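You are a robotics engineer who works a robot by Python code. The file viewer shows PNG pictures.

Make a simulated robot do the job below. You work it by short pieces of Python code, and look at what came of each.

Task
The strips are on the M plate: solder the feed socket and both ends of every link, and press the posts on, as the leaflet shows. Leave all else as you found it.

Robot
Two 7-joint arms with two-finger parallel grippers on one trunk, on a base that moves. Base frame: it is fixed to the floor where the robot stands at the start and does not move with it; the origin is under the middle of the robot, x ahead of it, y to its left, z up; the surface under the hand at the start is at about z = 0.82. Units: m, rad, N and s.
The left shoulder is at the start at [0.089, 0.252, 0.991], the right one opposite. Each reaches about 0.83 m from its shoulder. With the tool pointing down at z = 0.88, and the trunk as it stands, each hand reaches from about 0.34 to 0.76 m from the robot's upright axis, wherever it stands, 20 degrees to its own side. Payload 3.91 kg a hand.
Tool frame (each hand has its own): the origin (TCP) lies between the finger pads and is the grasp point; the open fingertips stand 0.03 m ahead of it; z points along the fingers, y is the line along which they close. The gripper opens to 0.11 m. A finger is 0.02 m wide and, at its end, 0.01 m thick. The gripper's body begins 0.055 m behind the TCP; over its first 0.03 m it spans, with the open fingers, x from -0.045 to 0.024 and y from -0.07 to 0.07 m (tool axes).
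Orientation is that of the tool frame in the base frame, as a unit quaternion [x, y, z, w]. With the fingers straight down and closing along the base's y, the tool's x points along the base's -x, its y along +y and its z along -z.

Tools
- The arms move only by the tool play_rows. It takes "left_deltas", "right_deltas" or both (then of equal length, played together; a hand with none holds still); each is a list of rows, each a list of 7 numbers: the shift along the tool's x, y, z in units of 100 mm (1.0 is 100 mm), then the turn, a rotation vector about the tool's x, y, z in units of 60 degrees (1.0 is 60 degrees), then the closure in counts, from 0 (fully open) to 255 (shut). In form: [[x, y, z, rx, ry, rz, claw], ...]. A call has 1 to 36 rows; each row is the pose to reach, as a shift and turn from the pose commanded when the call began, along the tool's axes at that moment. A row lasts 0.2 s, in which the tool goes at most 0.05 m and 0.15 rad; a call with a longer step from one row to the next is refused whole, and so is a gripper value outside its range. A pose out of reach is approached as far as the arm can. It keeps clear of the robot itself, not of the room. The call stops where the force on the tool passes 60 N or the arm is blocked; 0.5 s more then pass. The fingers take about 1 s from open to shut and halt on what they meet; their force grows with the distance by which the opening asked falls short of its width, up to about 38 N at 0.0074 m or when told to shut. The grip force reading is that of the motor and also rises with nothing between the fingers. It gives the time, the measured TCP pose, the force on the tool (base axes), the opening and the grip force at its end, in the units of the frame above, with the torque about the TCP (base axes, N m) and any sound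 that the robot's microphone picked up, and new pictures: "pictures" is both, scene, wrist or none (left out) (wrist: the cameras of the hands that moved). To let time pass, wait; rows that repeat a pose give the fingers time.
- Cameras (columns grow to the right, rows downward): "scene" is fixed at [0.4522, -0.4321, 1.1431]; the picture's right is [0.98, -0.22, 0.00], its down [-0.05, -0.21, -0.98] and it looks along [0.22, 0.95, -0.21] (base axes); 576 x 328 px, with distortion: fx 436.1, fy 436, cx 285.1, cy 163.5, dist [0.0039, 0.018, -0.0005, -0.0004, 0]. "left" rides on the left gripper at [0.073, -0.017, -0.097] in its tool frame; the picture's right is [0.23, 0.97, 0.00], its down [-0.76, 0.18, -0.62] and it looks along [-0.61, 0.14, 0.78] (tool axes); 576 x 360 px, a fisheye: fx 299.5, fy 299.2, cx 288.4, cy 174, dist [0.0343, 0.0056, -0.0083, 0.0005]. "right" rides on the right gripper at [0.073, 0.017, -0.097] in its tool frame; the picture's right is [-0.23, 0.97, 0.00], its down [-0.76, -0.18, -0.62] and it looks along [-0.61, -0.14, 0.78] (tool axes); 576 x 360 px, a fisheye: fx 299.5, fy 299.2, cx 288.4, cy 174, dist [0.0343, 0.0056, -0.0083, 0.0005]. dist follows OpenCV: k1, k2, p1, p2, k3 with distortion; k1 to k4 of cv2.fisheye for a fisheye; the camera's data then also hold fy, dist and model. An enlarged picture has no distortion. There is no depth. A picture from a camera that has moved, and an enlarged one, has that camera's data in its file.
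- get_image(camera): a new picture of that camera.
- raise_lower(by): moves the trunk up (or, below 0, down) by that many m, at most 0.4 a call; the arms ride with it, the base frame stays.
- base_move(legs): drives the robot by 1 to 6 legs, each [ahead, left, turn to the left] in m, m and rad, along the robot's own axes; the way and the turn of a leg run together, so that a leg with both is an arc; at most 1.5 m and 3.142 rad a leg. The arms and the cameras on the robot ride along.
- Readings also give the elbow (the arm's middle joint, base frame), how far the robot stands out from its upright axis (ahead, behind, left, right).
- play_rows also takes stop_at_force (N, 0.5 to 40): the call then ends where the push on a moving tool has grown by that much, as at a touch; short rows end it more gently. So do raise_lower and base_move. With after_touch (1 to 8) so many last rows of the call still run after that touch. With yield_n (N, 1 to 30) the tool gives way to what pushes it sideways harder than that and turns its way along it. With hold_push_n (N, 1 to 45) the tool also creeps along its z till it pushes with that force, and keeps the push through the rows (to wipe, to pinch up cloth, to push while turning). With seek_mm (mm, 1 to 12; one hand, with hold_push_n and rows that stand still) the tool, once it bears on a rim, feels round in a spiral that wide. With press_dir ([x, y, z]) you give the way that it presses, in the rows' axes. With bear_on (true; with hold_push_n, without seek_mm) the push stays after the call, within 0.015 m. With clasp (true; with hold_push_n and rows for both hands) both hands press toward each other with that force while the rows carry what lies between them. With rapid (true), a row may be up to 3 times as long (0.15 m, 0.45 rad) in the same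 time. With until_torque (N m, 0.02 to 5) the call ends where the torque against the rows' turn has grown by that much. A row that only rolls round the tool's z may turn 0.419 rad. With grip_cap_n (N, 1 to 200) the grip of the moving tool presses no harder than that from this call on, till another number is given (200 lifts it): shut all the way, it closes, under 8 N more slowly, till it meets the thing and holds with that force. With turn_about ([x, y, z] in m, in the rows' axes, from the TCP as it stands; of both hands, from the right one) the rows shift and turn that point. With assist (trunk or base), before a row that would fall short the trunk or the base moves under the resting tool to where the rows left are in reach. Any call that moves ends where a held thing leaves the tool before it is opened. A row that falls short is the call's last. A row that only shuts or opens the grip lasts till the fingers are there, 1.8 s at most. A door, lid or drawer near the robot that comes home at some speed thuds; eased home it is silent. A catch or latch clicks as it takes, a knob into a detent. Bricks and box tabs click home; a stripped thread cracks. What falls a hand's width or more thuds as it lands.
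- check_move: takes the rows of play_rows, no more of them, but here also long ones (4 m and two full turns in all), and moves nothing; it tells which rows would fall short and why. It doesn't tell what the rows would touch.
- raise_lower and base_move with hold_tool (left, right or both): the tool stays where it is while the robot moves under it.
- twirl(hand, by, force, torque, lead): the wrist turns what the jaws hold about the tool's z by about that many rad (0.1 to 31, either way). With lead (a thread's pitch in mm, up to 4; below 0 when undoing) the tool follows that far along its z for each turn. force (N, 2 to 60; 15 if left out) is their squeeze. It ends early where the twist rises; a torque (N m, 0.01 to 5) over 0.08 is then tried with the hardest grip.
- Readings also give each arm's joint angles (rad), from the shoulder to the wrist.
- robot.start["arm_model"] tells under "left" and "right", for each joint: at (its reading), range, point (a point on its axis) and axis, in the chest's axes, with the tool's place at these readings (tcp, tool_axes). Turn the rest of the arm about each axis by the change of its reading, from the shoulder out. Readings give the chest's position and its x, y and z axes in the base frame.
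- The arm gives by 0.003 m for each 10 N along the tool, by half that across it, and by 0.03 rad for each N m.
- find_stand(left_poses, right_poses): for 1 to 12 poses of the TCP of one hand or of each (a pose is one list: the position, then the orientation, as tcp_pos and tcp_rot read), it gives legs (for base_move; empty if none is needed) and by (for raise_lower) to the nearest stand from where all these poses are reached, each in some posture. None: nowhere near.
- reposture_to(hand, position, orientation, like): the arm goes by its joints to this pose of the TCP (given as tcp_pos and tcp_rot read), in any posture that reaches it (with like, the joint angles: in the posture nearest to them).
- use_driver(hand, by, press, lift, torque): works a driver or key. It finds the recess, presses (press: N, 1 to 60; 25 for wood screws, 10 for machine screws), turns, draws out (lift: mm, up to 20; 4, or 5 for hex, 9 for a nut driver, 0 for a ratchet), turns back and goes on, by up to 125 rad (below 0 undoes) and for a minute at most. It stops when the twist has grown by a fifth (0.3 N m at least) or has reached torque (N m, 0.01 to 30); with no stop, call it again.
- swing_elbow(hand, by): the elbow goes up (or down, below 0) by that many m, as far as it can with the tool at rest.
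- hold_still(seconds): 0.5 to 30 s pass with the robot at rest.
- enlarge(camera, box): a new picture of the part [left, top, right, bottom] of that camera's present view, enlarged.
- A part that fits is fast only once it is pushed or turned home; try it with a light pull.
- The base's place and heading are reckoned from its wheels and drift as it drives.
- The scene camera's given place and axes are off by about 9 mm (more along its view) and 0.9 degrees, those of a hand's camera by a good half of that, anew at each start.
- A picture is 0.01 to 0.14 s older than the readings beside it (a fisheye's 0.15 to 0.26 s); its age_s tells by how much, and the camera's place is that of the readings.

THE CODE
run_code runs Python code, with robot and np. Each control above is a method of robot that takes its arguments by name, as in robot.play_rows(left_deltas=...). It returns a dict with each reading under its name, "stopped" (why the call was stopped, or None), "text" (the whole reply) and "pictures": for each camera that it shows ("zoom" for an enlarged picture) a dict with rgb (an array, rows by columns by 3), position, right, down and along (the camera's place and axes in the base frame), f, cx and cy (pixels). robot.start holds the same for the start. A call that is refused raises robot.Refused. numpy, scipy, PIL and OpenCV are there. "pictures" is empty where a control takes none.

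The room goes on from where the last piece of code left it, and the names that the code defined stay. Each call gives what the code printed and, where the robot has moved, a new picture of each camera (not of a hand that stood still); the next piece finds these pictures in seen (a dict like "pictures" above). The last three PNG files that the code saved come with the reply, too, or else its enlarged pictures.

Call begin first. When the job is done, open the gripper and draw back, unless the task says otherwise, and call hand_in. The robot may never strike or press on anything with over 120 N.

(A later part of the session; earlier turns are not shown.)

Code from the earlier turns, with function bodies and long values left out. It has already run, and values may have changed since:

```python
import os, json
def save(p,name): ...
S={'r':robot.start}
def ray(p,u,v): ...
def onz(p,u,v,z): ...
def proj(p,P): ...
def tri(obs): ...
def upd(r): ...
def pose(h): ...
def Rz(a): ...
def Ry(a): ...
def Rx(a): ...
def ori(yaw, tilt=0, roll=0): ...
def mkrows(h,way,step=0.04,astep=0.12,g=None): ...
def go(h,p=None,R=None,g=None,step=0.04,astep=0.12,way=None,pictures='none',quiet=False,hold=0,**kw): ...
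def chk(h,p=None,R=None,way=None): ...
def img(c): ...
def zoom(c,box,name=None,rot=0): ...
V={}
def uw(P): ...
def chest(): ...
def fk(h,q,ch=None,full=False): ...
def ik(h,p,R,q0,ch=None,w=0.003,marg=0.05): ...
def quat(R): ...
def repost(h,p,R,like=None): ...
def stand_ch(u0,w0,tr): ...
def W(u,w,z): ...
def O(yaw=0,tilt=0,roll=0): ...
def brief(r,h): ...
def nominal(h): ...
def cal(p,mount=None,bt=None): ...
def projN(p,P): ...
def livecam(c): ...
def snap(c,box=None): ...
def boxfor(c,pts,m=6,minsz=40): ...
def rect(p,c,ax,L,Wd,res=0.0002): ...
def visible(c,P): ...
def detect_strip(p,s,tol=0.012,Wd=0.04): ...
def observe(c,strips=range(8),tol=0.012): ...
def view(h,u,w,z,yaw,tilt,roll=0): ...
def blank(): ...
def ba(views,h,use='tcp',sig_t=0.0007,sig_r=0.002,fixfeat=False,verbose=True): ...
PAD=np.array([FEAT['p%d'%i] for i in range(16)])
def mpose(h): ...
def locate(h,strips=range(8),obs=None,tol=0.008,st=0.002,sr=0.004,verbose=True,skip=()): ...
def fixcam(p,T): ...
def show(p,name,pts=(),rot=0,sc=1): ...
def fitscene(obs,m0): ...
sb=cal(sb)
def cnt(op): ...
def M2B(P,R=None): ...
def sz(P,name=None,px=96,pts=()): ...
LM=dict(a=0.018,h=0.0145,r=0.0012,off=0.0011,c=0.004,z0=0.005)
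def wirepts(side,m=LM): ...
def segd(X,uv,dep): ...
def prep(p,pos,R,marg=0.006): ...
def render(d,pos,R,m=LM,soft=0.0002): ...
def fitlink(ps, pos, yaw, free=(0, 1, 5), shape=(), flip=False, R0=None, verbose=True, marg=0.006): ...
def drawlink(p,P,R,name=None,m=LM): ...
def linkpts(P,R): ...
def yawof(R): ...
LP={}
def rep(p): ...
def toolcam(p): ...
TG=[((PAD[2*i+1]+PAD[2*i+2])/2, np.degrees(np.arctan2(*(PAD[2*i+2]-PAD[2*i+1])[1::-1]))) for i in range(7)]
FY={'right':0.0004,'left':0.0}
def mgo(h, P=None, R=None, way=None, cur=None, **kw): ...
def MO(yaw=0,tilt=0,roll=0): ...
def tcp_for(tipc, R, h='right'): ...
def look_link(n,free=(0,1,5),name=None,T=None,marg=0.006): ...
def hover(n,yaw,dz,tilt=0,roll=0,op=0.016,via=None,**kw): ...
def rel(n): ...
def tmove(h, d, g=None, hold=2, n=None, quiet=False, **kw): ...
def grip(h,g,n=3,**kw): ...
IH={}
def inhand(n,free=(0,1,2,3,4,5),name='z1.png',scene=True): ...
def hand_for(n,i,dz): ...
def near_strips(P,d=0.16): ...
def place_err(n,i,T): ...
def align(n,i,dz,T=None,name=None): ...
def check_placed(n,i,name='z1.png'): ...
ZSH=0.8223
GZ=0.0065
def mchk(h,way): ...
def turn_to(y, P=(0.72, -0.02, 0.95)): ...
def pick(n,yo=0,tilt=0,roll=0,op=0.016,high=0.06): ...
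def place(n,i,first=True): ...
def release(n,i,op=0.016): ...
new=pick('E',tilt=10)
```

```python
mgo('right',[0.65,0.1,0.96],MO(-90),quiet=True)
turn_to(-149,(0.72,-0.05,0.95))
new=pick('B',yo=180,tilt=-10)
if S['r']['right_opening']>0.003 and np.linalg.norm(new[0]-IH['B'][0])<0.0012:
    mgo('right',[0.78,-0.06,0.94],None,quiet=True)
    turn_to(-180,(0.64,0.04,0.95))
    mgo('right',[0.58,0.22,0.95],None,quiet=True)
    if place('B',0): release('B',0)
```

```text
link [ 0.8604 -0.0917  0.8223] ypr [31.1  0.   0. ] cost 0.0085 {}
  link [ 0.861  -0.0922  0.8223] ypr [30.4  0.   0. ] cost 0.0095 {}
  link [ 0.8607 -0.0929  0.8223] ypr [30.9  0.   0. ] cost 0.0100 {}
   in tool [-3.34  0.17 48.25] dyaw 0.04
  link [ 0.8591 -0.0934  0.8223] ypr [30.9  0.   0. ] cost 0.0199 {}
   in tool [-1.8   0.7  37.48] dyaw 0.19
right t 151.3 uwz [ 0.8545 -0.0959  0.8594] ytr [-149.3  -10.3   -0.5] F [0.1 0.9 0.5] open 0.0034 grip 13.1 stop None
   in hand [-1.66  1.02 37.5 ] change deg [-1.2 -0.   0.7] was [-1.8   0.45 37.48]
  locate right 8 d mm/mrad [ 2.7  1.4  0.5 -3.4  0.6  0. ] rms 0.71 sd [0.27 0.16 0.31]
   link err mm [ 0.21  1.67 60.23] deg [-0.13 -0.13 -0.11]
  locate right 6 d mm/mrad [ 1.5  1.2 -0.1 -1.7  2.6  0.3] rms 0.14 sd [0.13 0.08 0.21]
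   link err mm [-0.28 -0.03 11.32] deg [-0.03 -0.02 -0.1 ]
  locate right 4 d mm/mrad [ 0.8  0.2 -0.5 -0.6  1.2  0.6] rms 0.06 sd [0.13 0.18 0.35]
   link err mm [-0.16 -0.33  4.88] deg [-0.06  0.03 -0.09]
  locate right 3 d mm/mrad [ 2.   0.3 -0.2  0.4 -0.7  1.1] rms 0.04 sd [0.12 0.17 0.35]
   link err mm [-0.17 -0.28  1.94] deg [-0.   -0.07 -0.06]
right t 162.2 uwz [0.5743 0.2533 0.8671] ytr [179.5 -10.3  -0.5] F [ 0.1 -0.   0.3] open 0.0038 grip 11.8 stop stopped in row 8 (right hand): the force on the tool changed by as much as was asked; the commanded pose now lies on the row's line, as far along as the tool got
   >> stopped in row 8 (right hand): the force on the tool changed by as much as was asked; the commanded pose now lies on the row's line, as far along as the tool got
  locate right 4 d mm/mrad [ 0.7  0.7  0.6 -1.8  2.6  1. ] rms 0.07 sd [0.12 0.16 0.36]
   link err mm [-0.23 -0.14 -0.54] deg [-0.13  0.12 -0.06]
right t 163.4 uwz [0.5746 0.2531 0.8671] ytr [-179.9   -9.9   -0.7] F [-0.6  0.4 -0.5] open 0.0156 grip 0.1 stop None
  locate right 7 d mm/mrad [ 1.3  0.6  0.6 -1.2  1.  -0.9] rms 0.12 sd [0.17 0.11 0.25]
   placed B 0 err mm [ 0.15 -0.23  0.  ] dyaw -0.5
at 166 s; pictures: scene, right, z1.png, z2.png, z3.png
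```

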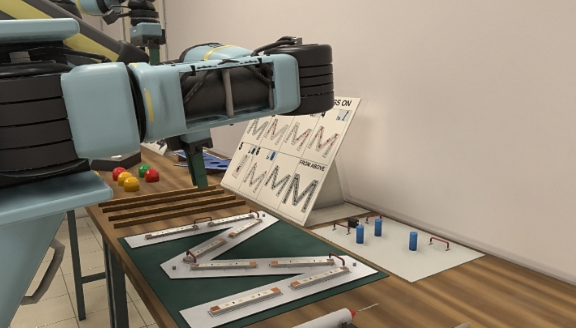

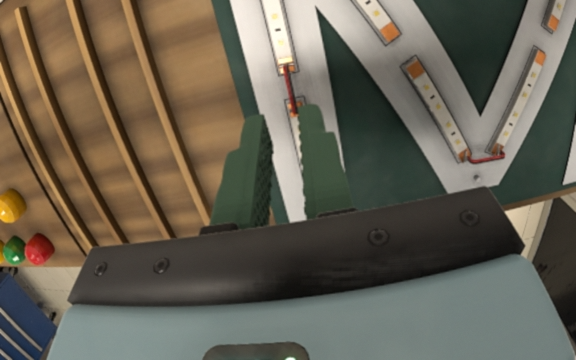

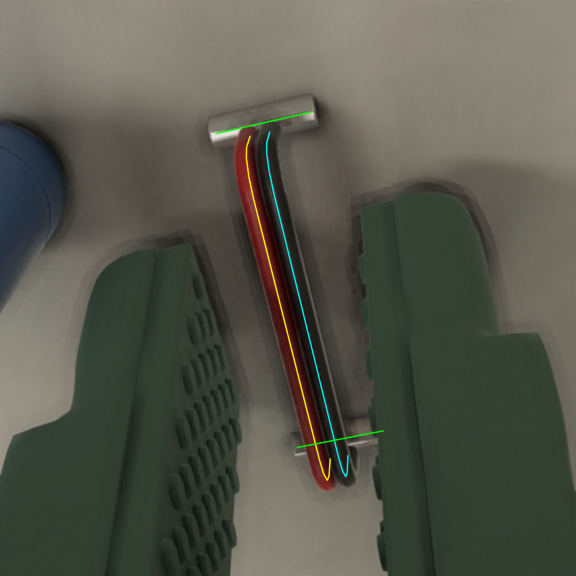

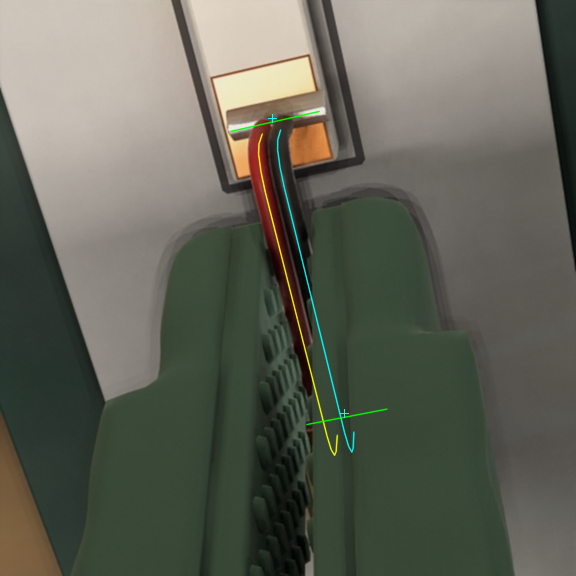

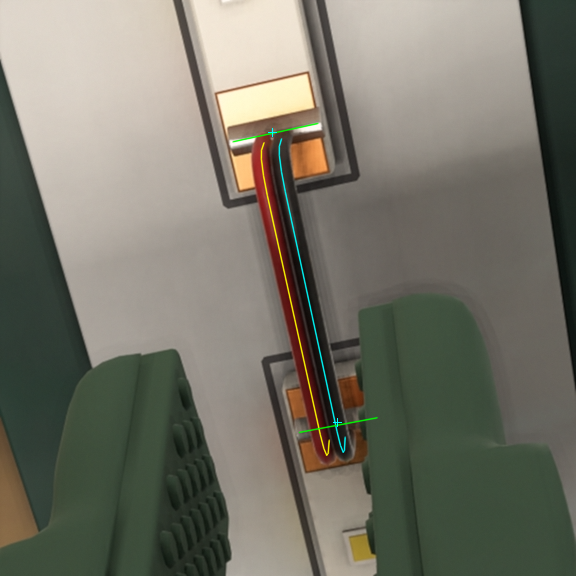

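```python
mgo('right',[0.64,0.05,0.96],MO(-180),quiet=True)
turn_to(103,(0.72,-0.02,0.95))
mgo('right',[0.80,0.02,0.94],MO(103,20),quiet=True)
new=pick('F',yo=180,tilt=20)
ok=S['r']['right_opening']>0.003 and np.linalg.norm(new[0]-IH['F'][0])<0.0012
mgo('right',[0.79,0.01,0.94],None)
```

```text
link [0.808  0.0809 0.8223] ypr [-76.6   0.    0. ] cost 0.0107 {}
  link [0.808  0.0797 0.8223] ypr [-76.6   0.    0. ] cost 0.0108 {}
  link [0.8083 0.0825 0.8223] ypr [-76.6   0.    0. ] cost 0.0113 {}
   in tool [ 4.6  -1.04 49.12] dyaw -0.00
  link [0.8074 0.0806 0.8223] ypr [-76.6   0.    0. ] cost 0.0207 {}
   in tool [ 1.9  -0.32 35.58] dyaw -0.11
  link [0.8075 0.0806 0.8223] ypr [-76.7   0.    0. ] cost 0.0143 {}
   in tool [ 1.89  0.78 35.2 ] dyaw 0.10
right t 177.0 uwz [0.8109 0.0707 0.8561] ytr [103.2  20.1   0.5] F [ 0.  -0.2 -0.4] open 0.0037 grip 11.5 stop None
   in hand [ 1.42  0.18 35.37] change deg [ 0.9 -0.  -0.7] was [ 1.89  0.35 35.2 ]
right t 179.4 uwz [0.7884 0.0107 0.9395] ytr [103.3  20.    0.1] F [-0.9 -0.2  0.4] open 0.0037 grip 11.3 stop None
at 179 s; pictures: scene, right, z1.png, z2.png
```

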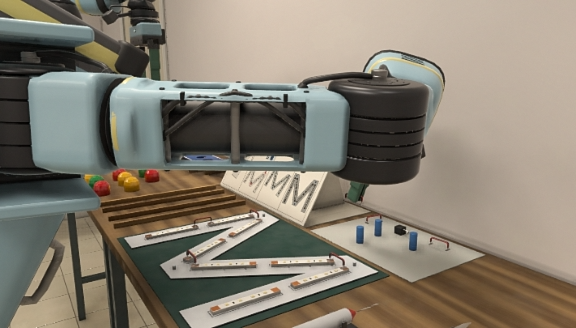

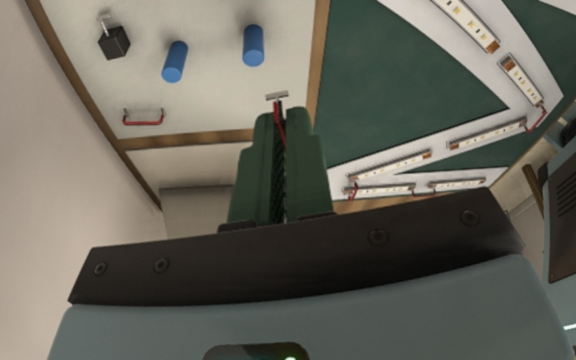

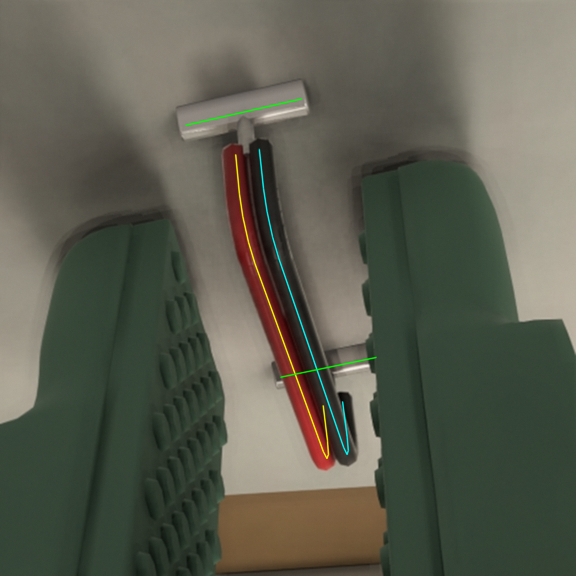

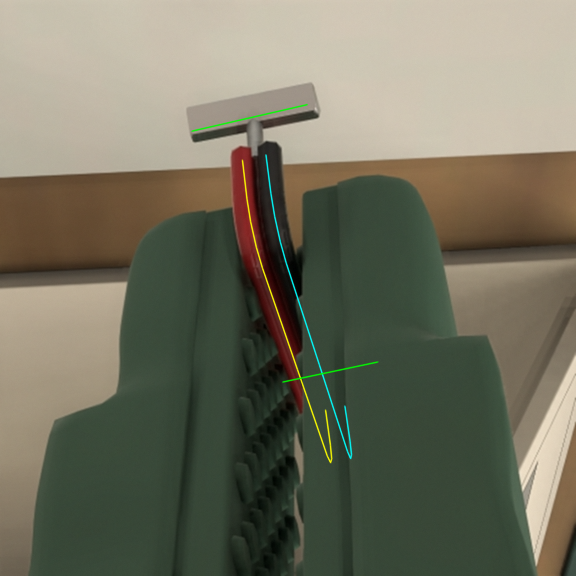

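```python
p1=snap('right',[80,5,150,75]); show(p1,'z1.png')
p2=sz([0.87,-0.01,0.83],'z2.png',110)
print(sorted(os.listdir('.'))[-30:])
```

```text
['.link', '.mark', '.new', '.shown', 'b.png', 'now.json', 'pics', 'printed.txt', 'z1.png', 'z2.png', 'z3.png']
at 179 s; pictures: z1.png, z2.png
```

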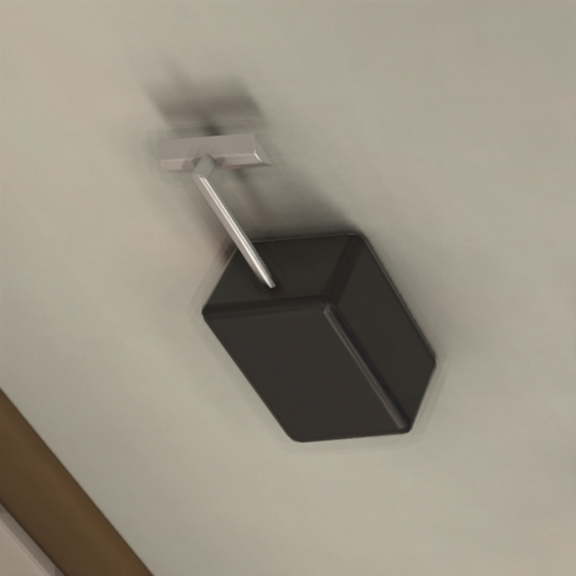

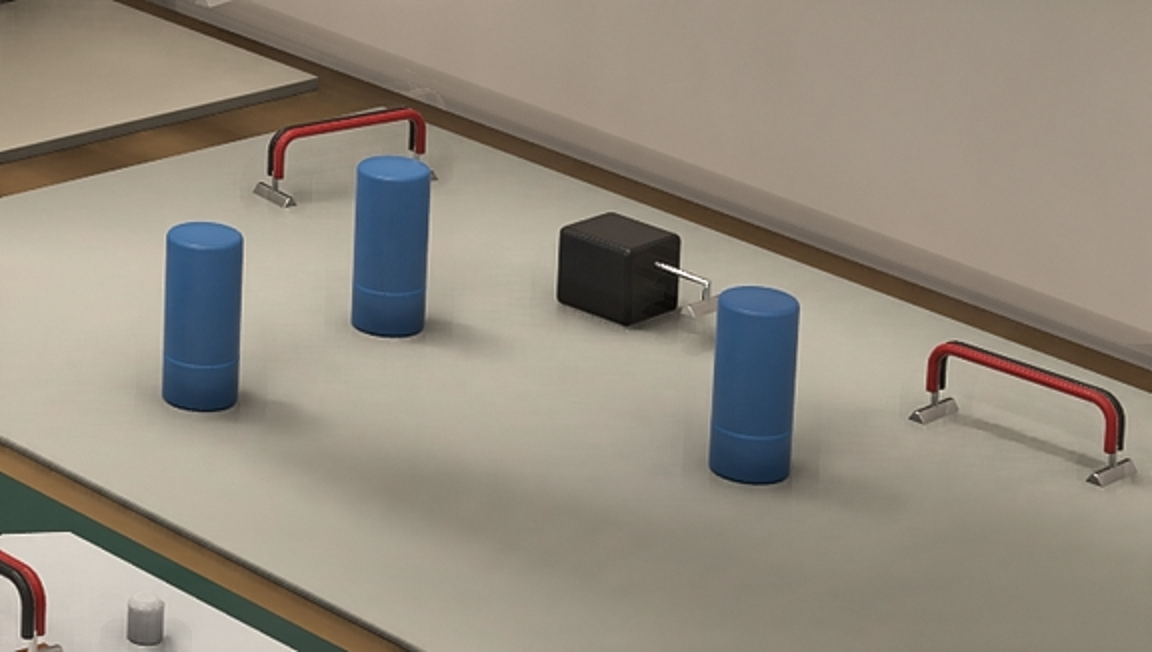

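```python
print('socket before',tri([(V['P1'],508,302),(V['P3'],418,422),(sb,128,88)]))
print('socket now',tri([(p1,320,335),(p2,309.5,134)]))
mgo('right',[0.70,-0.02,0.95],MO(103,0),quiet=True)
turn_to(28,(0.64,0.02,0.95))
mchk('right',[hand_for('F',2,0.06),hand_for('F',2,0.0)])
mgo('right',[0.58,0.14,0.95],MO(28,20),quiet=True)
print(inhand('F',free=(0,1,3,5),name='z1.png')[0])
if place('F',2): release('F',2)
```

```text
socket before (array([0.8476, 0.0912, 0.8302]), [1.08, 1.85, 1.2])
socket now (array([0.9002, 0.0086, 0.8295]), [0.17, 0.17])
every row is in reach
   in hand [ 1.33  0.34 35.41] change deg [ 0.8 -0.  -0.1] was [ 1.89  0.35 35.2 ]
[0.0013 0.0003 0.0354]
  locate right 8 d mm/mrad [ 0.9  0.9  0.  -5.6  0.9  1. ] rms 0.1 sd [0.13 0.15 0.09]
   link err mm [ 1.11 -1.69 58.51] deg [ 0.04 -0.24 -0.33]
  locate right 10 d mm/mrad [ 1.6 -0.4 -0.6  0.1 -0.5  1.3] rms 0.14 sd [0.05 0.06 0.04]
   link err mm [-0.29  0.46 12.89] deg [ 0.01 -0.12 -0.24]
  locate right 6 d mm/mrad [ 0.4 -1.2  0.1 -2.9  1.2 -0.8] rms 0.1 sd [0.07 0.17 0.05]
   link err mm [0.22 0.24 4.12] deg [ 0.   -0.19  0.18]
  locate right 6 d mm/mrad [ 0.6 -0.4 -0.2 -2.  -0.9 -0.3] rms 0.11 sd [0.07 0.17 0.05]
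   link err mm [-0.84  0.84  3.11] deg [0.26 0.47 0.21]
  locate right 6 d mm/mrad [ 0.9 -0.1  0.  -2.3  0.5 -0.1] rms 0.12 sd [0.07 0.17 0.05]
   link err mm [ 1.23 -0.54  2.12] deg [-0.1  -0.15 -0.29]
  locate right 6 d mm/mrad [ 0.6 -0.2  1.1 -1.9  1.  -1.8] rms 0.07 sd [0.07 0.17 0.05]
   link err mm [-0.04  0.19  3.17] deg [-0.02 -0.16  0.23]
right t 196.9 uwz [0.5831 0.1604 0.8659] ytr [28.2 20.   0.5] F [-0.3  0.  -0.5] open 0.0037 grip 11.9 stop stopped in row 9 (right hand): the force on the tool changed by as much as was asked; the commanded pose now lies on the row's line, as far along as the tool got
   >> stopped in row 9 (right hand): the force on the tool changed by as much as was asked; the commanded pose now lies on the row's line, as far along as the tool got
  locate right 6 d mm/mrad [ 1.5 -0.7 -0.5 -1.   0.9 -0.2] rms 0.07 sd [0.07 0.16 0.05]
   link err mm [0.05 0.21 0.57] deg [ 0.02 -0.17  0.19]
right t 198.1 uwz [0.5831 0.1604 0.8659] ytr [28.2 20.   0.5] F [ 0.8  0.9 -0.1] open 0.0157 grip 0.0 stop None
  locate right 9 d mm/mrad [-0.6  0.  -0.4 -2.4 -0.6  0.1] rms 0.1 sd [0.07 0.07 0.05]
   placed F 2 err mm [0.75 0.65 0.  ] dyaw 0.03
at 201 s; pictures: scene, right, z1.png, z2.png, z3.png
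```

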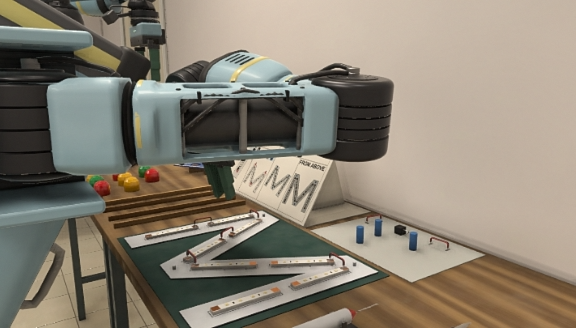

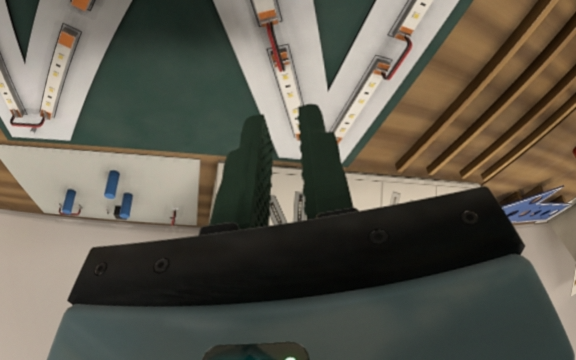

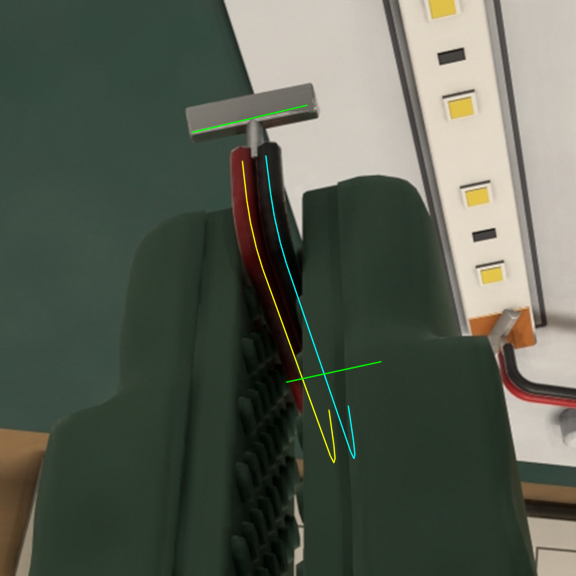

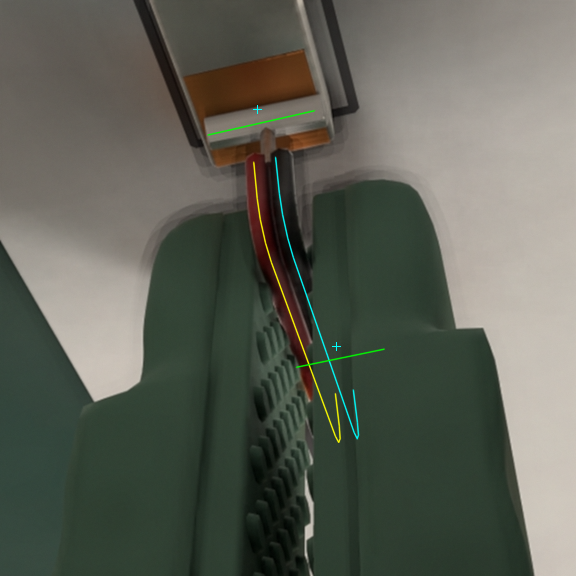

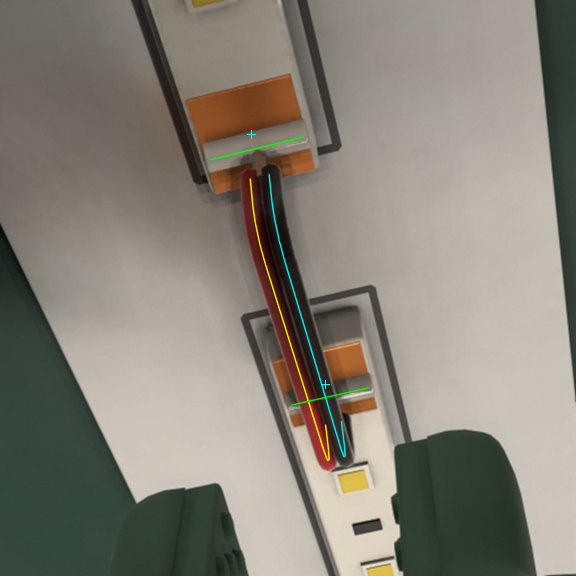

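```python
BD=0.0075
def hover(n,yaw,dz,tilt=0,roll=0,op=0.016,via=None,**kw):
    P,R=LP[n]; y=yawof(R)+yaw; Rh=MO(y,tilt,roll); t=P+[0,0,LM['h']]-Rh@np.array([0,FY['right'],0.03-BD+dz])
    return mgo('right',way=(via or [])+[(t,Rh)],g=cnt(op),hold=2,**kw)
def barerr(n):
    t,R=mpose('right'); e=R.T@(LP[n][0]+[0,0,LM['h']]-t)-[0,FY['right'],0.03-BD]; print('   bar err',np.round(e*1000,2)); return e
mgo('right',[0.68,0.0,0.96],MO(-7),quiet=True)
mgo('right',[0.87,0.0,0.94],MO(-7,0,12),quiet=True)
BD=0.0065
hover('G',180,0.06,roll=12,op=0.014,stop_at_force=6,step=0.015); look_link('G',name='z1.png'); barerr('G')
show(snap('scene',[300,100,480,270]),'z2.png',sc=2)
```

```text
right t 208.1 uwz [0.9034 0.0717 0.9143] ytr [-6.9  0.1 12.4] F [ 0.6 -0.1  0.7] open 0.0136 grip 0.1 stop None
  link [0.9056 0.0889 0.8223] ypr [172.5   0.    0. ] cost 0.0078 {}
   bar err [ 0.1  -0.2  56.39]
at 208 s; pictures: scene, right, z1.png, z2.png
```

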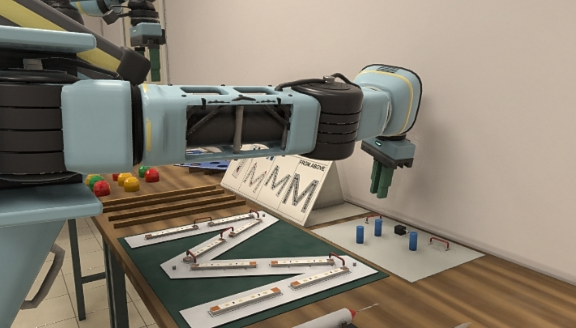

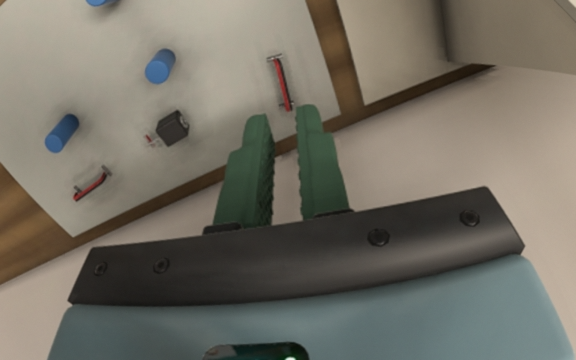

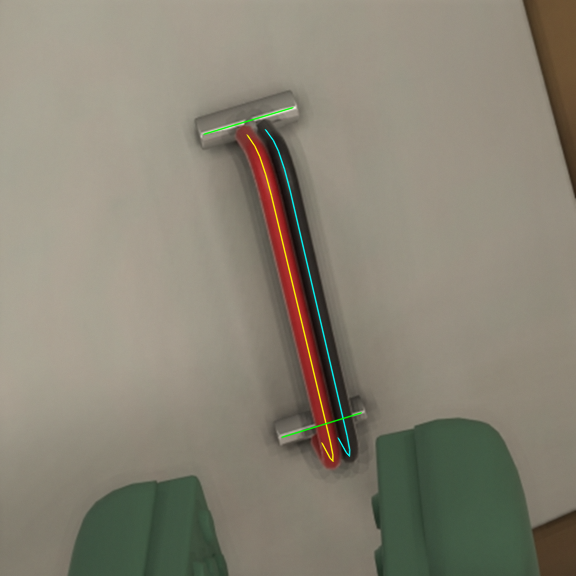

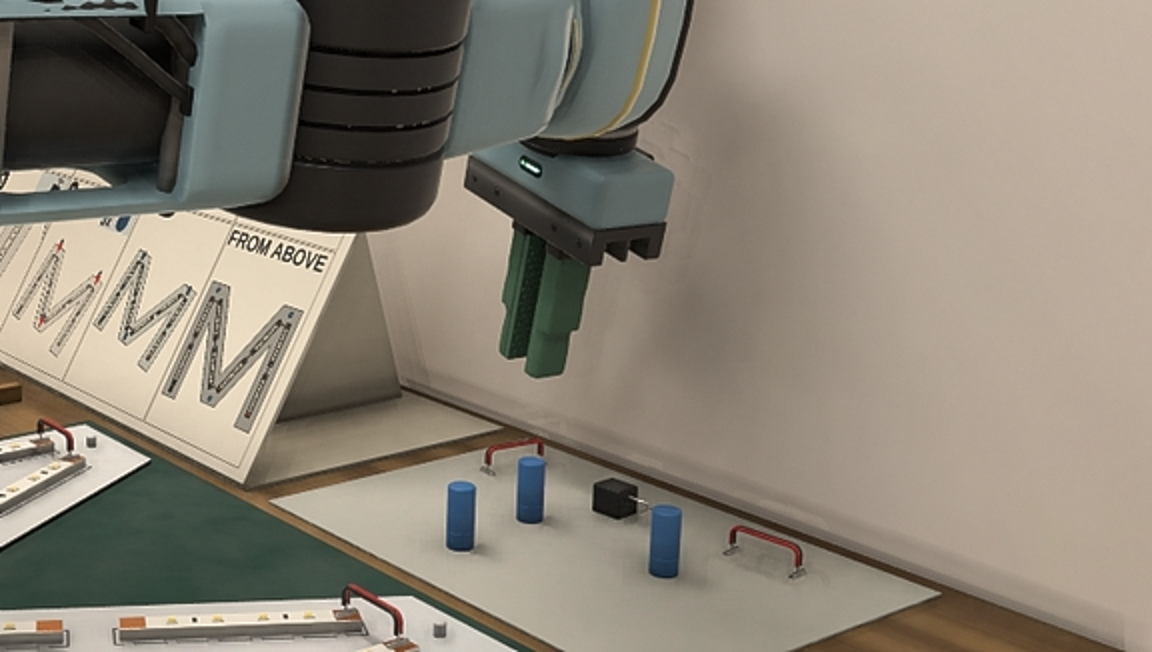

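```python
def pick2(n,yo,tilt=0,roll=0,op=0.014):
    kw=dict(tilt=tilt,roll=roll,op=op,quiet=True,stop_at_force=5)
    hover(n,yo,0.02,**kw); look_link(n); barerr(n); hover(n,yo,0.011,**kw); look_link(n); barerr(n)
    for k in range(3):
        hover(n,yo,0.0,**kw); look_link(n,name='z1.png'); e=barerr(n)
        if abs(e[1])<0.0005 and abs(e[0])<0.002: break
    t,R=mpose('right'); IH[n]=(R.T@(LP[n][0]-t)+[0,-e[1],0],R.T@LP[n][1])
    r=grip('right',255,4,grip_cap_n=10)
    tmove('right',-R[:,2]*0.05,n=5,quiet=True)
    return inhand(n,free=(0,1,2,3,5),name='z2.png')
def inhand_scene(n,ih,name='z3.png'):
    t,R=mpose('right'); p=sz(t+R@ih[0]+[0,0,0.01]); p['rgb']=drawlink(p,t+R@ih[0],R@ih[1]); show(p,name,sc=2)
new=pick2('G',180,roll=12)
inhand_scene('G',new)
```

```text
link [0.9058 0.0889 0.8223] ypr [172.4   0.    0. ] cost 0.0092 {}
   bar err [-1.1   0.41 20.94]
  link [0.9055 0.0899 0.8223] ypr [172.4   0.    0. ] cost 0.0123 {}
   bar err [ 0.23 -0.58 11.41]
  link [0.9065 0.0882 0.8223] ypr [172.5   0.    0. ] cost 0.0177 {}
   bar err [ 0.06  0.29 -0.15]
right t 213.9 uwz [0.9057 0.0832 0.8595] ytr [-7.8 -0.  12. ] F [-0.5 -0.   1. ] open 0.0037 grip 11.4 stop None
   in hand [ 2.72  1.65 30.78] change deg [-12.2  -0.    0.8] was [ 0.04 -2.49 37.04]
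at 215 s; pictures: scene, right, z1.png, z2.png, z3.png
```

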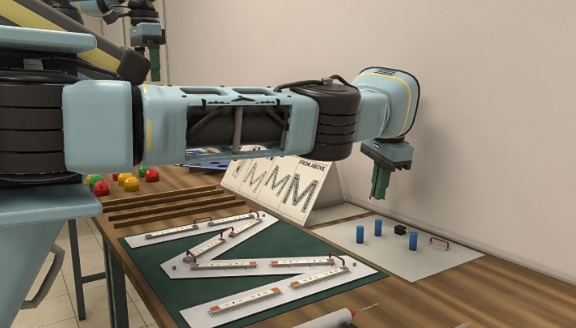

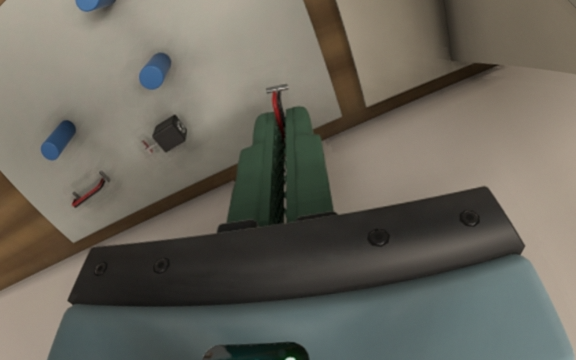

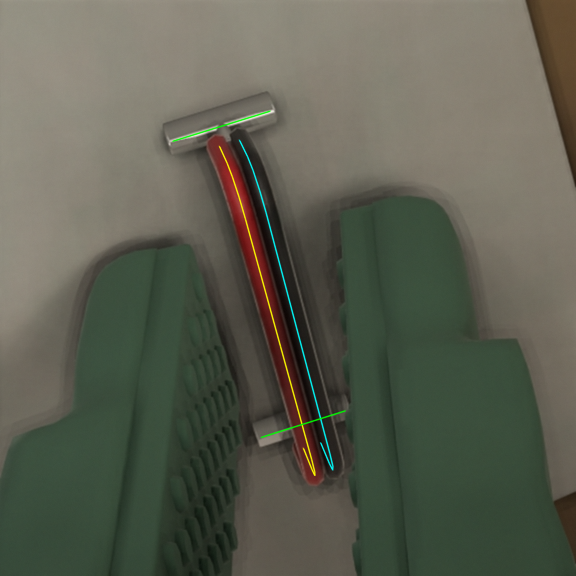

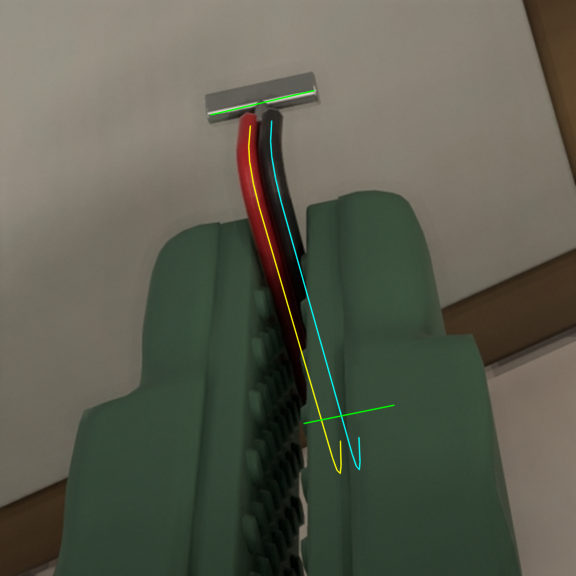

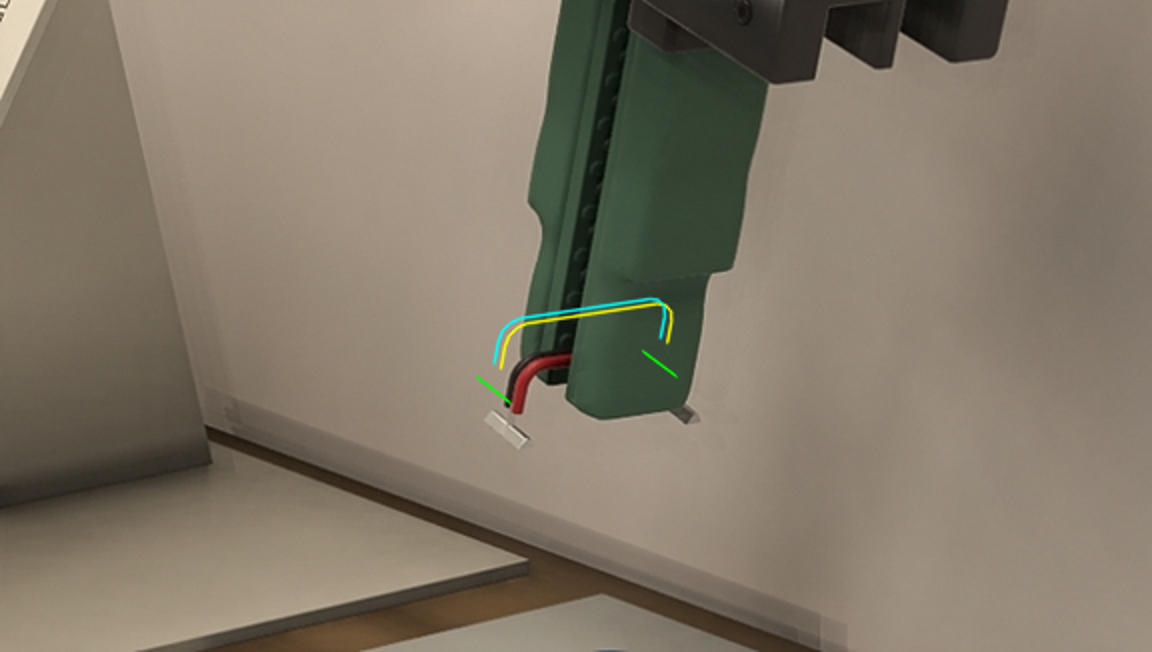

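```python
IH['G']=(np.array([0,FY['right'],0.0373]),np.diag([1.,-1,-1]))
new=inhand('G',free=(0,),name='z1.png'); IH['G']=new
mgo('right',way=[([0.88,0.02,0.93],None),([0.72,-0.03,0.95],MO(0))],quiet=True)
if place('G',6): release('G',6)
```

```text
in hand [-0.38  0.45 37.31] change deg [0. 0. 0.] was [ 0.   0.4 37.3]
  locate right 8 d mm/mrad [-2.  -0.6 -0.7 -1.2 -3.1  1.4] rms 0.11 sd [0.17 0.18 0.26]
   link err mm [-3.9  -2.03 60.72] deg [0.27 0.02 0.28]
  locate right 7 d mm/mrad [ -1.1   0.6   0.9 -11.1   5.1   1.6] rms 0.67 sd [0.12 0.31 0.45]
   link err mm [ 1.24  1.37 13.75] deg [ 0.86 -0.33  0.29]
  locate right 5 d mm/mrad [-0.8  0.2  0.8  1.2  1.7  1.7] rms 0.1 sd [0.1  0.17 0.36]
   link err mm [-0.16 -1.18  3.82] deg [-0.84  0.16 -0.17]
  locate right 5 d mm/mrad [-1.1 -0.2  1.   0.3  0.7  0.8] rms 0.07 sd [0.09 0.16 0.34]
   link err mm [-0.32 -0.03  2.27] deg [ 0.12  0.05 -0.22]
right t 223.7 uwz [ 0.5798 -0.066   0.8681] ytr [-0.5  0.1 -0.1] F [-0.3 -0.5  0.3] open 0.0037 grip 11.4 stop stopped in row 9 (right hand): the force on the tool changed by as much as was asked; the commanded pose now lies on the row's line, as far along as the tool got
   >> stopped in row 9 (right hand): the force on the tool changed by as much as was asked; the commanded pose now lies on the row's line, as far along as the tool got
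  locate right 5 d mm/mrad [-0.9  0.1  0.2 -0.8 -0.6  1.1] rms 0.16 sd [0.09 0.16 0.33]
   link err mm [-0.01  0.43 -0.36] deg [ 0.18  0.12 -0.21]
right t 224.8 uwz [ 0.5798 -0.066   0.8681] ytr [-0.5  0.1 -0.1] F [ 0.2 -0.6 -0.7] open 0.0158 grip 0.1 stop None
  locate right 6 d mm/mrad [-0.9 -0.4 -0.1  0.4 -0.4  1.3] rms 0.14 sd [0.13 0.27 0.32]
   placed G 6 err mm [-0.79  0.48  0.  ] dyaw -0.79
at 227 s; pictures: scene, right, z1.png, z2.png, z3.png
```

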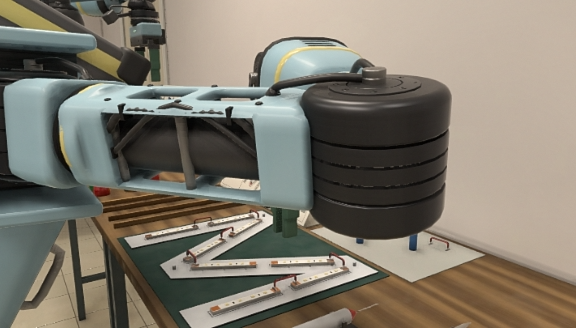

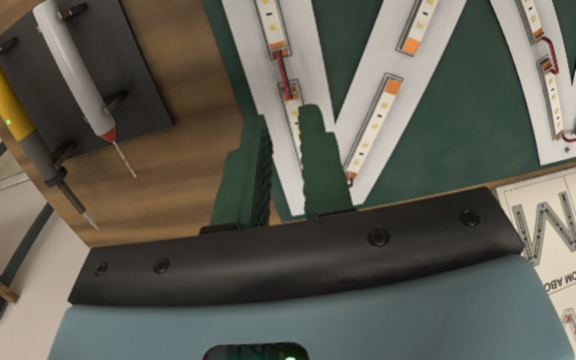

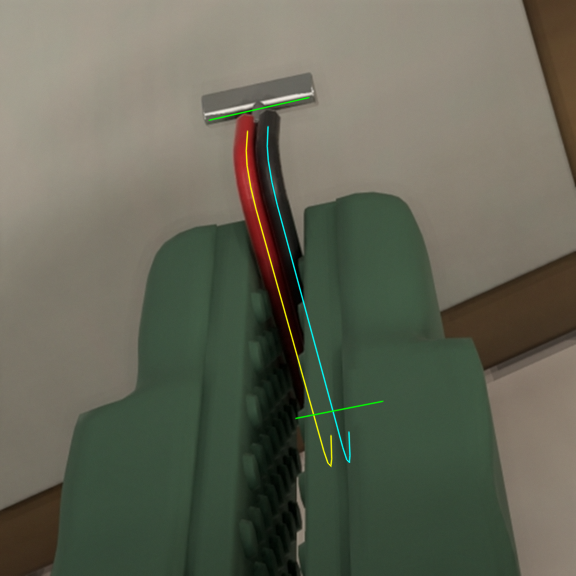

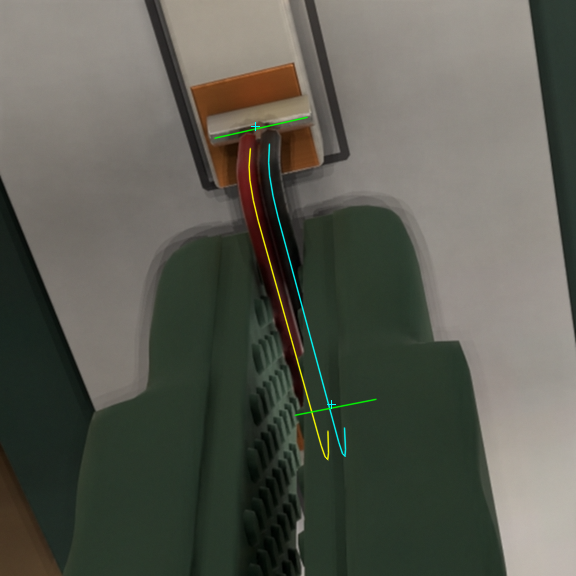

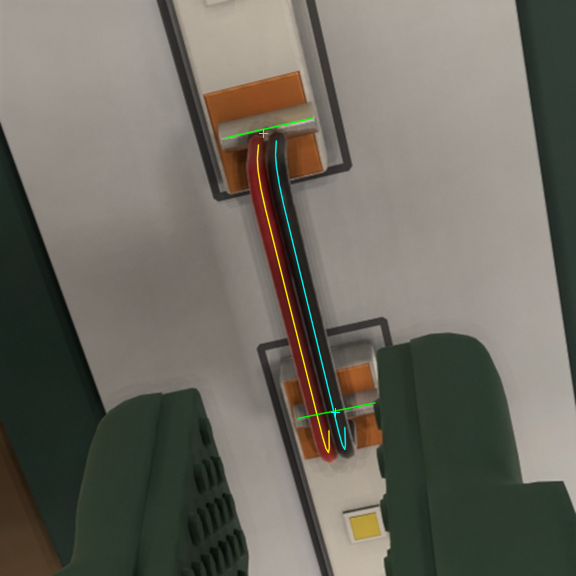

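```python
turn_to(-85,(0.72,-0.05,0.95))
mgo('right',[0.86,-0.08,0.94],MO(-85,0,12),quiet=True)
print(MO(-85,0,12)[:,2])
hover('C',180,0.06,roll=12,op=0.014,stop_at_force=6,step=0.015); look_link('C',name='z1.png'); barerr('C')
new=pick2('C',180,roll=12)
IH['C']=(np.array([0,FY['right'],0.0373]),np.diag([1.,-1,-1]))
new=inhand('C',free=(0,),name='z2.png'); IH['C']=new
inhand_scene('C',new)
```

```text
[ 0.2071  0.0181 -0.9781]
right t 233.6 uwz [ 0.8884 -0.0788  0.9178] ytr [-85.1   0.3  12.4] F [ 0.7  0.1 -0.1] open 0.0159 grip 0.1 stop None
  link [ 0.9091 -0.077   0.8223] ypr [94.9  0.   0. ] cost 0.0079 {}
   bar err [ 0.41  2.53 60.57]
  link [ 0.9087 -0.0782  0.8223] ypr [95.  0.  0.] cost 0.0082 {}
   bar err [-1.29 -0.76 19.85]
  link [ 0.9101 -0.0777  0.8223] ypr [94.9  0.   0. ] cost 0.0129 {}
   bar err [-0.02 -0.01 10.1 ]
  link [ 0.9086 -0.0781  0.8223] ypr [95.  0.  0.] cost 0.0135 {}
   bar err [0.52 0.08 0.77]
right t 239.2 uwz [ 0.9029 -0.079   0.8602] ytr [-85.    0.1  12.4] F [ 0.5 -0.1  2.2] open 0.0037 grip 13.0 stop None
   in hand [ 2.93  1.16 31.45] change deg [-11.2   0.   -0.4] was [ 0.55 -2.6  37.94]
   in hand [-0.02  0.61 37.35] change deg [0. 0. 0.] was [ 0.   0.4 37.3]
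at 241 s; pictures: scene, right, z1.png, z2.png, z3.png
```

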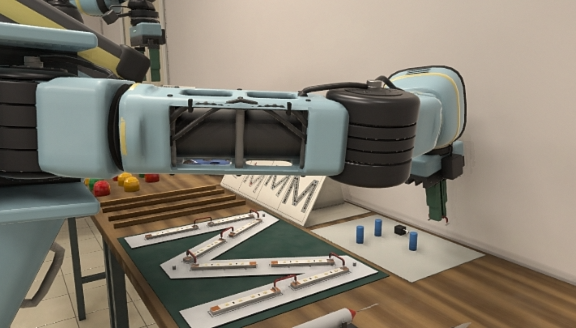

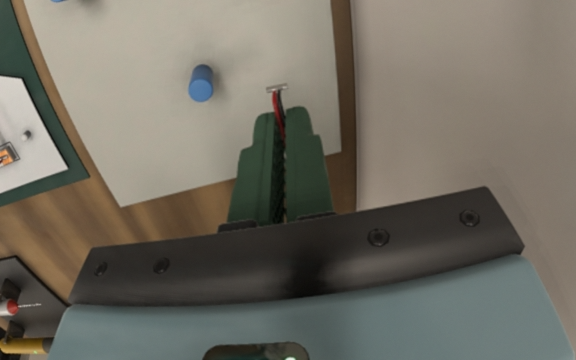

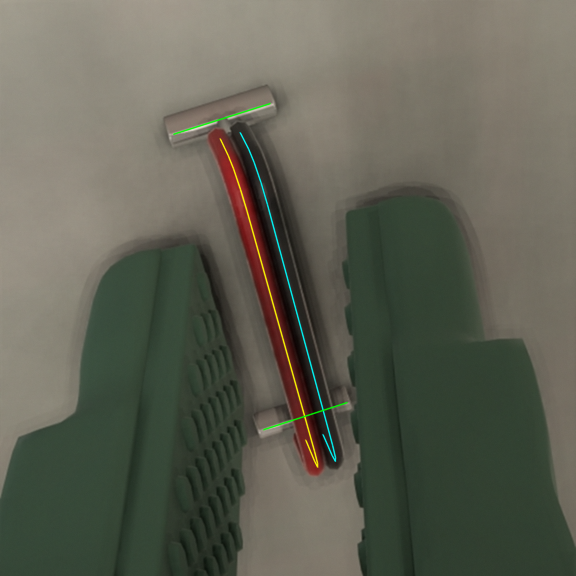

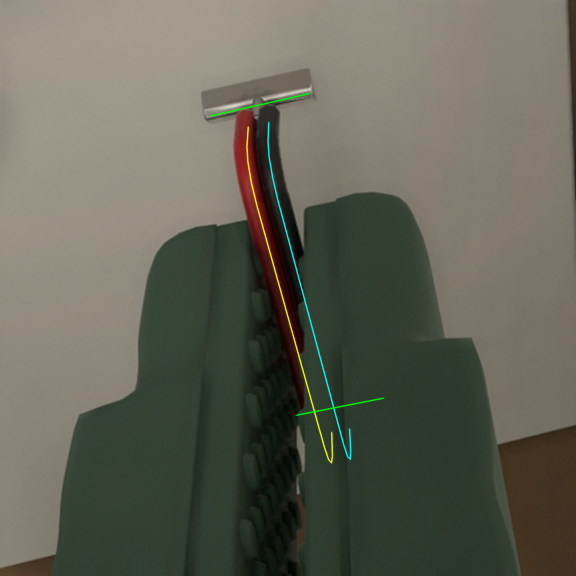

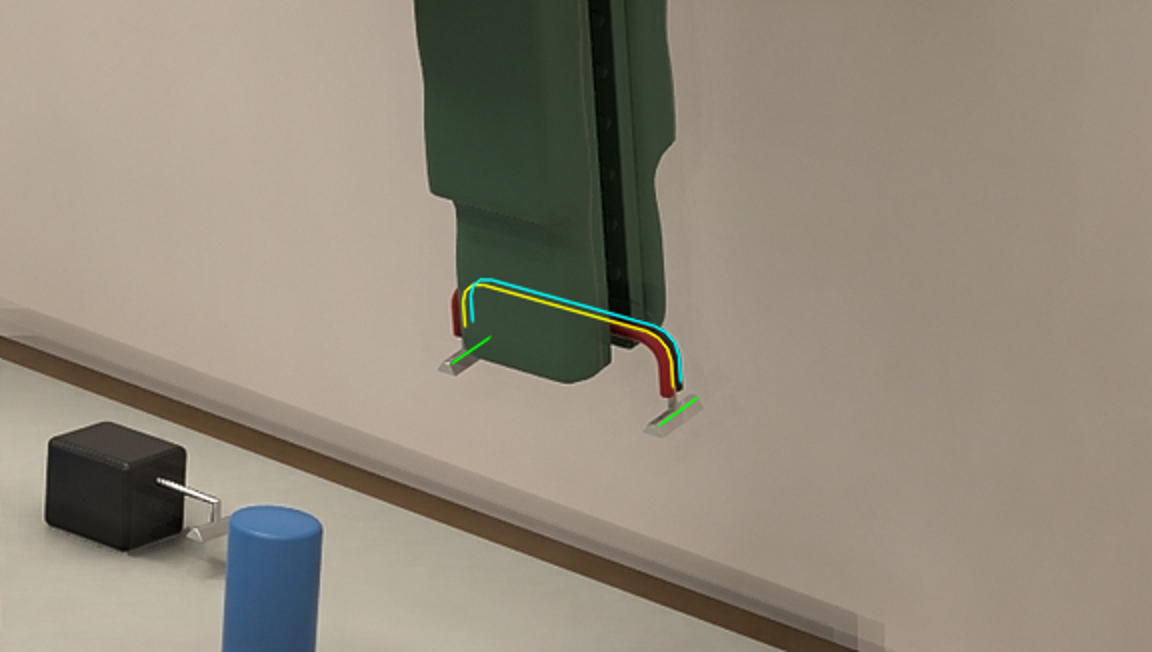

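```python
mgo('right',way=[([0.86,-0.08,0.94],None),([0.72,-0.03,0.95],MO(-85))],quiet=True)
turn_to(-208,(0.64,0.0,0.95))
if place('C',4): release('C',4)
```

```text
locate right 9 d mm/mrad [ 0.  -0.  -0.2 -0.3 -2.3  0.3] rms 0.57 sd [0.17 0.12 0.13]
   link err mm [ 0.77  0.15 60.49] deg [-0.28 -0.38 -0.17]
  locate right 6 d mm/mrad [-0.1  1.6  2.1 -1.   2.6  1. ] rms 0.13 sd [0.1  0.07 0.11]
   link err mm [ 1.26  0.34 11.5 ] deg [0.21 0.24 0.34]
  locate right 6 d mm/mrad [-0.   1.3 -0.6 -0.4  2.5 -0.6] rms 0.1 sd [0.08 0.06 0.09]
   link err mm [-1.08 -0.29  3.73] deg [ 0.16 -0.21 -0.21]
  locate right 6 d mm/mrad [-0.3  1.7  0.  -1.8  4.2  0.3] rms 0.12 sd [0.08 0.06 0.1 ]
   link err mm [0.36 0.04 2.63] deg [-0.33  0.38 -0.16]
right t 251.8 uwz [0.5933 0.023  0.8704] ytr [151.4   0.2   0.1] F [-0.1  0.1  1.8] open 0.0042 grip 11.7 stop stopped in row 9 (right hand): the force on the tool changed by as much as was asked; the commanded pose now lies on the row's line, as far along as the tool got
   >> stopped in row 9 (right hand): the force on the tool changed by as much as was asked; the commanded pose now lies on the row's line, as far along as the tool got
  locate right 6 d mm/mrad [ 0.3  0.5 -0.9 -1.7  2.3  0.2] rms 0.11 sd [0.07 0.06 0.1 ]
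   link err mm [0.27 0.01 0.92] deg [-0.28  0.29 -0.17]
right t 253.0 uwz [0.593  0.0212 0.8698] ytr [151.4   0.2   0.1] F [ 0.2 -0.2  0.8] open 0.0157 grip 0.1 stop None
  locate right 6 d mm/mrad [-0.6  0.6  0.6 -1.4  2.4  0.3] rms 0.07 sd [0.15 0.11 0.12]
   placed C 4 err mm [ 0.48 -0.33  0.  ] dyaw -0.51
at 256 s; pictures: scene, right, z2.png, z3.png
```

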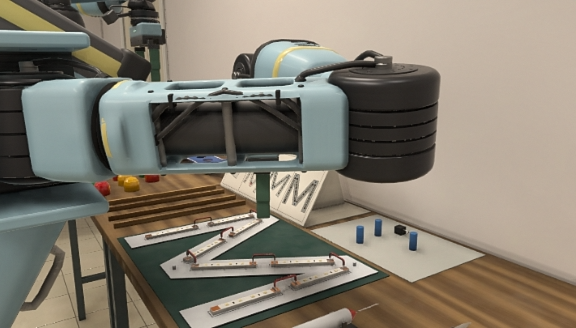

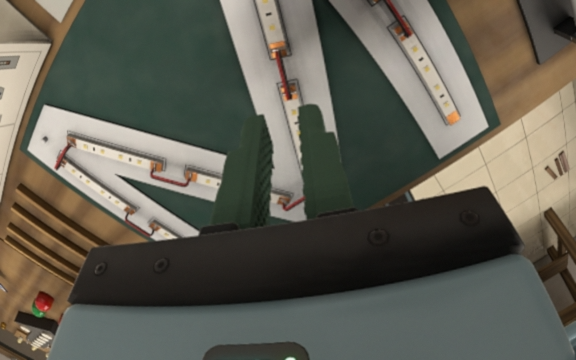

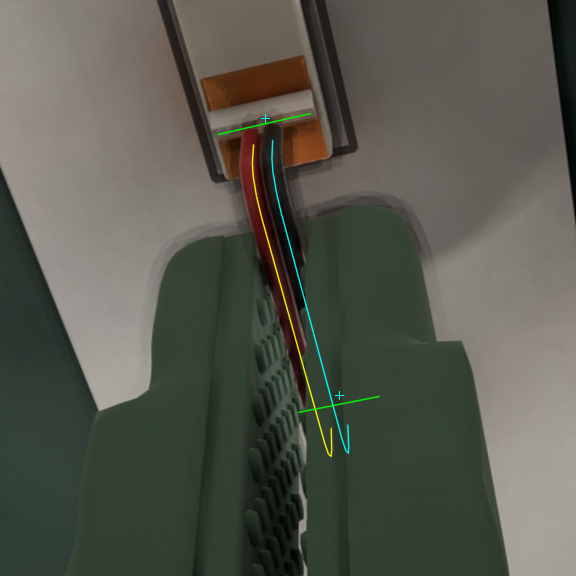

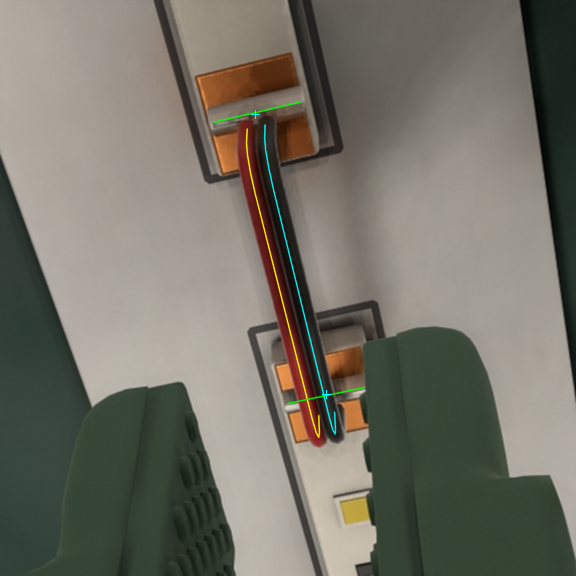

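```python
turn_to(-265,(0.72,-0.03,0.95))
mgo('right',[0.86,-0.02,0.94],MO(-268,0),quiet=True)
mgo('right',[0.898,0.005,0.91],MO(-268,0),g=cnt(0.028),hold=3,stop_at_force=6)
q1=snap('right',boxfor('right',[[0.89,-0.02,0.82],[0.91,0.02,0.84],[0.89,0.02,0.82],[0.91,-0.02,0.84]],8)); show(q1,'z1.png')
q2=sz([0.9,0.0,0.83],'z2.png')
for n,o in dict(nl=[(p1,203,312),(p2,340.5,116.5)],nr=[(p1,330,302),(p2,313.5,125)],fr=[(p1,412,428),(p2,280,114)],fl=[(p1,295,440),(p2,305,106)],br=[(p1,362,235),(p2,313,162)],foot=[(p1,213,152),(p2,353,153)],elbow=[(p1,203,170),(p2,353.5,142)]).items(): print(n,*tri(o))
```

```text
right t 261.9 uwz [0.898  0.0048 0.9101] ytr [91.8 -0.2  0.1] F [-0.6  0.1  0. ] open 0.0277 grip 0.0 stop None
nl [0.9073 0.0005 0.8377] [0.55, 0.55]
nr [0.8923 0.     0.8375] [0.31, 0.31]
fr [0.8913 0.0164 0.8372] [0.51, 0.51]
fl [0.9066 0.0178 0.8369] [0.45, 0.45]
br [ 0.8926 -0.0001  0.8226] [0.54, 0.54]
foot [ 0.901  -0.0123  0.8283] [0.33, 0.33]
elbow [ 0.9005 -0.0126  0.8329] [0.37, 0.37]
at 262 s; pictures: scene, right, z1.png, z2.png
```

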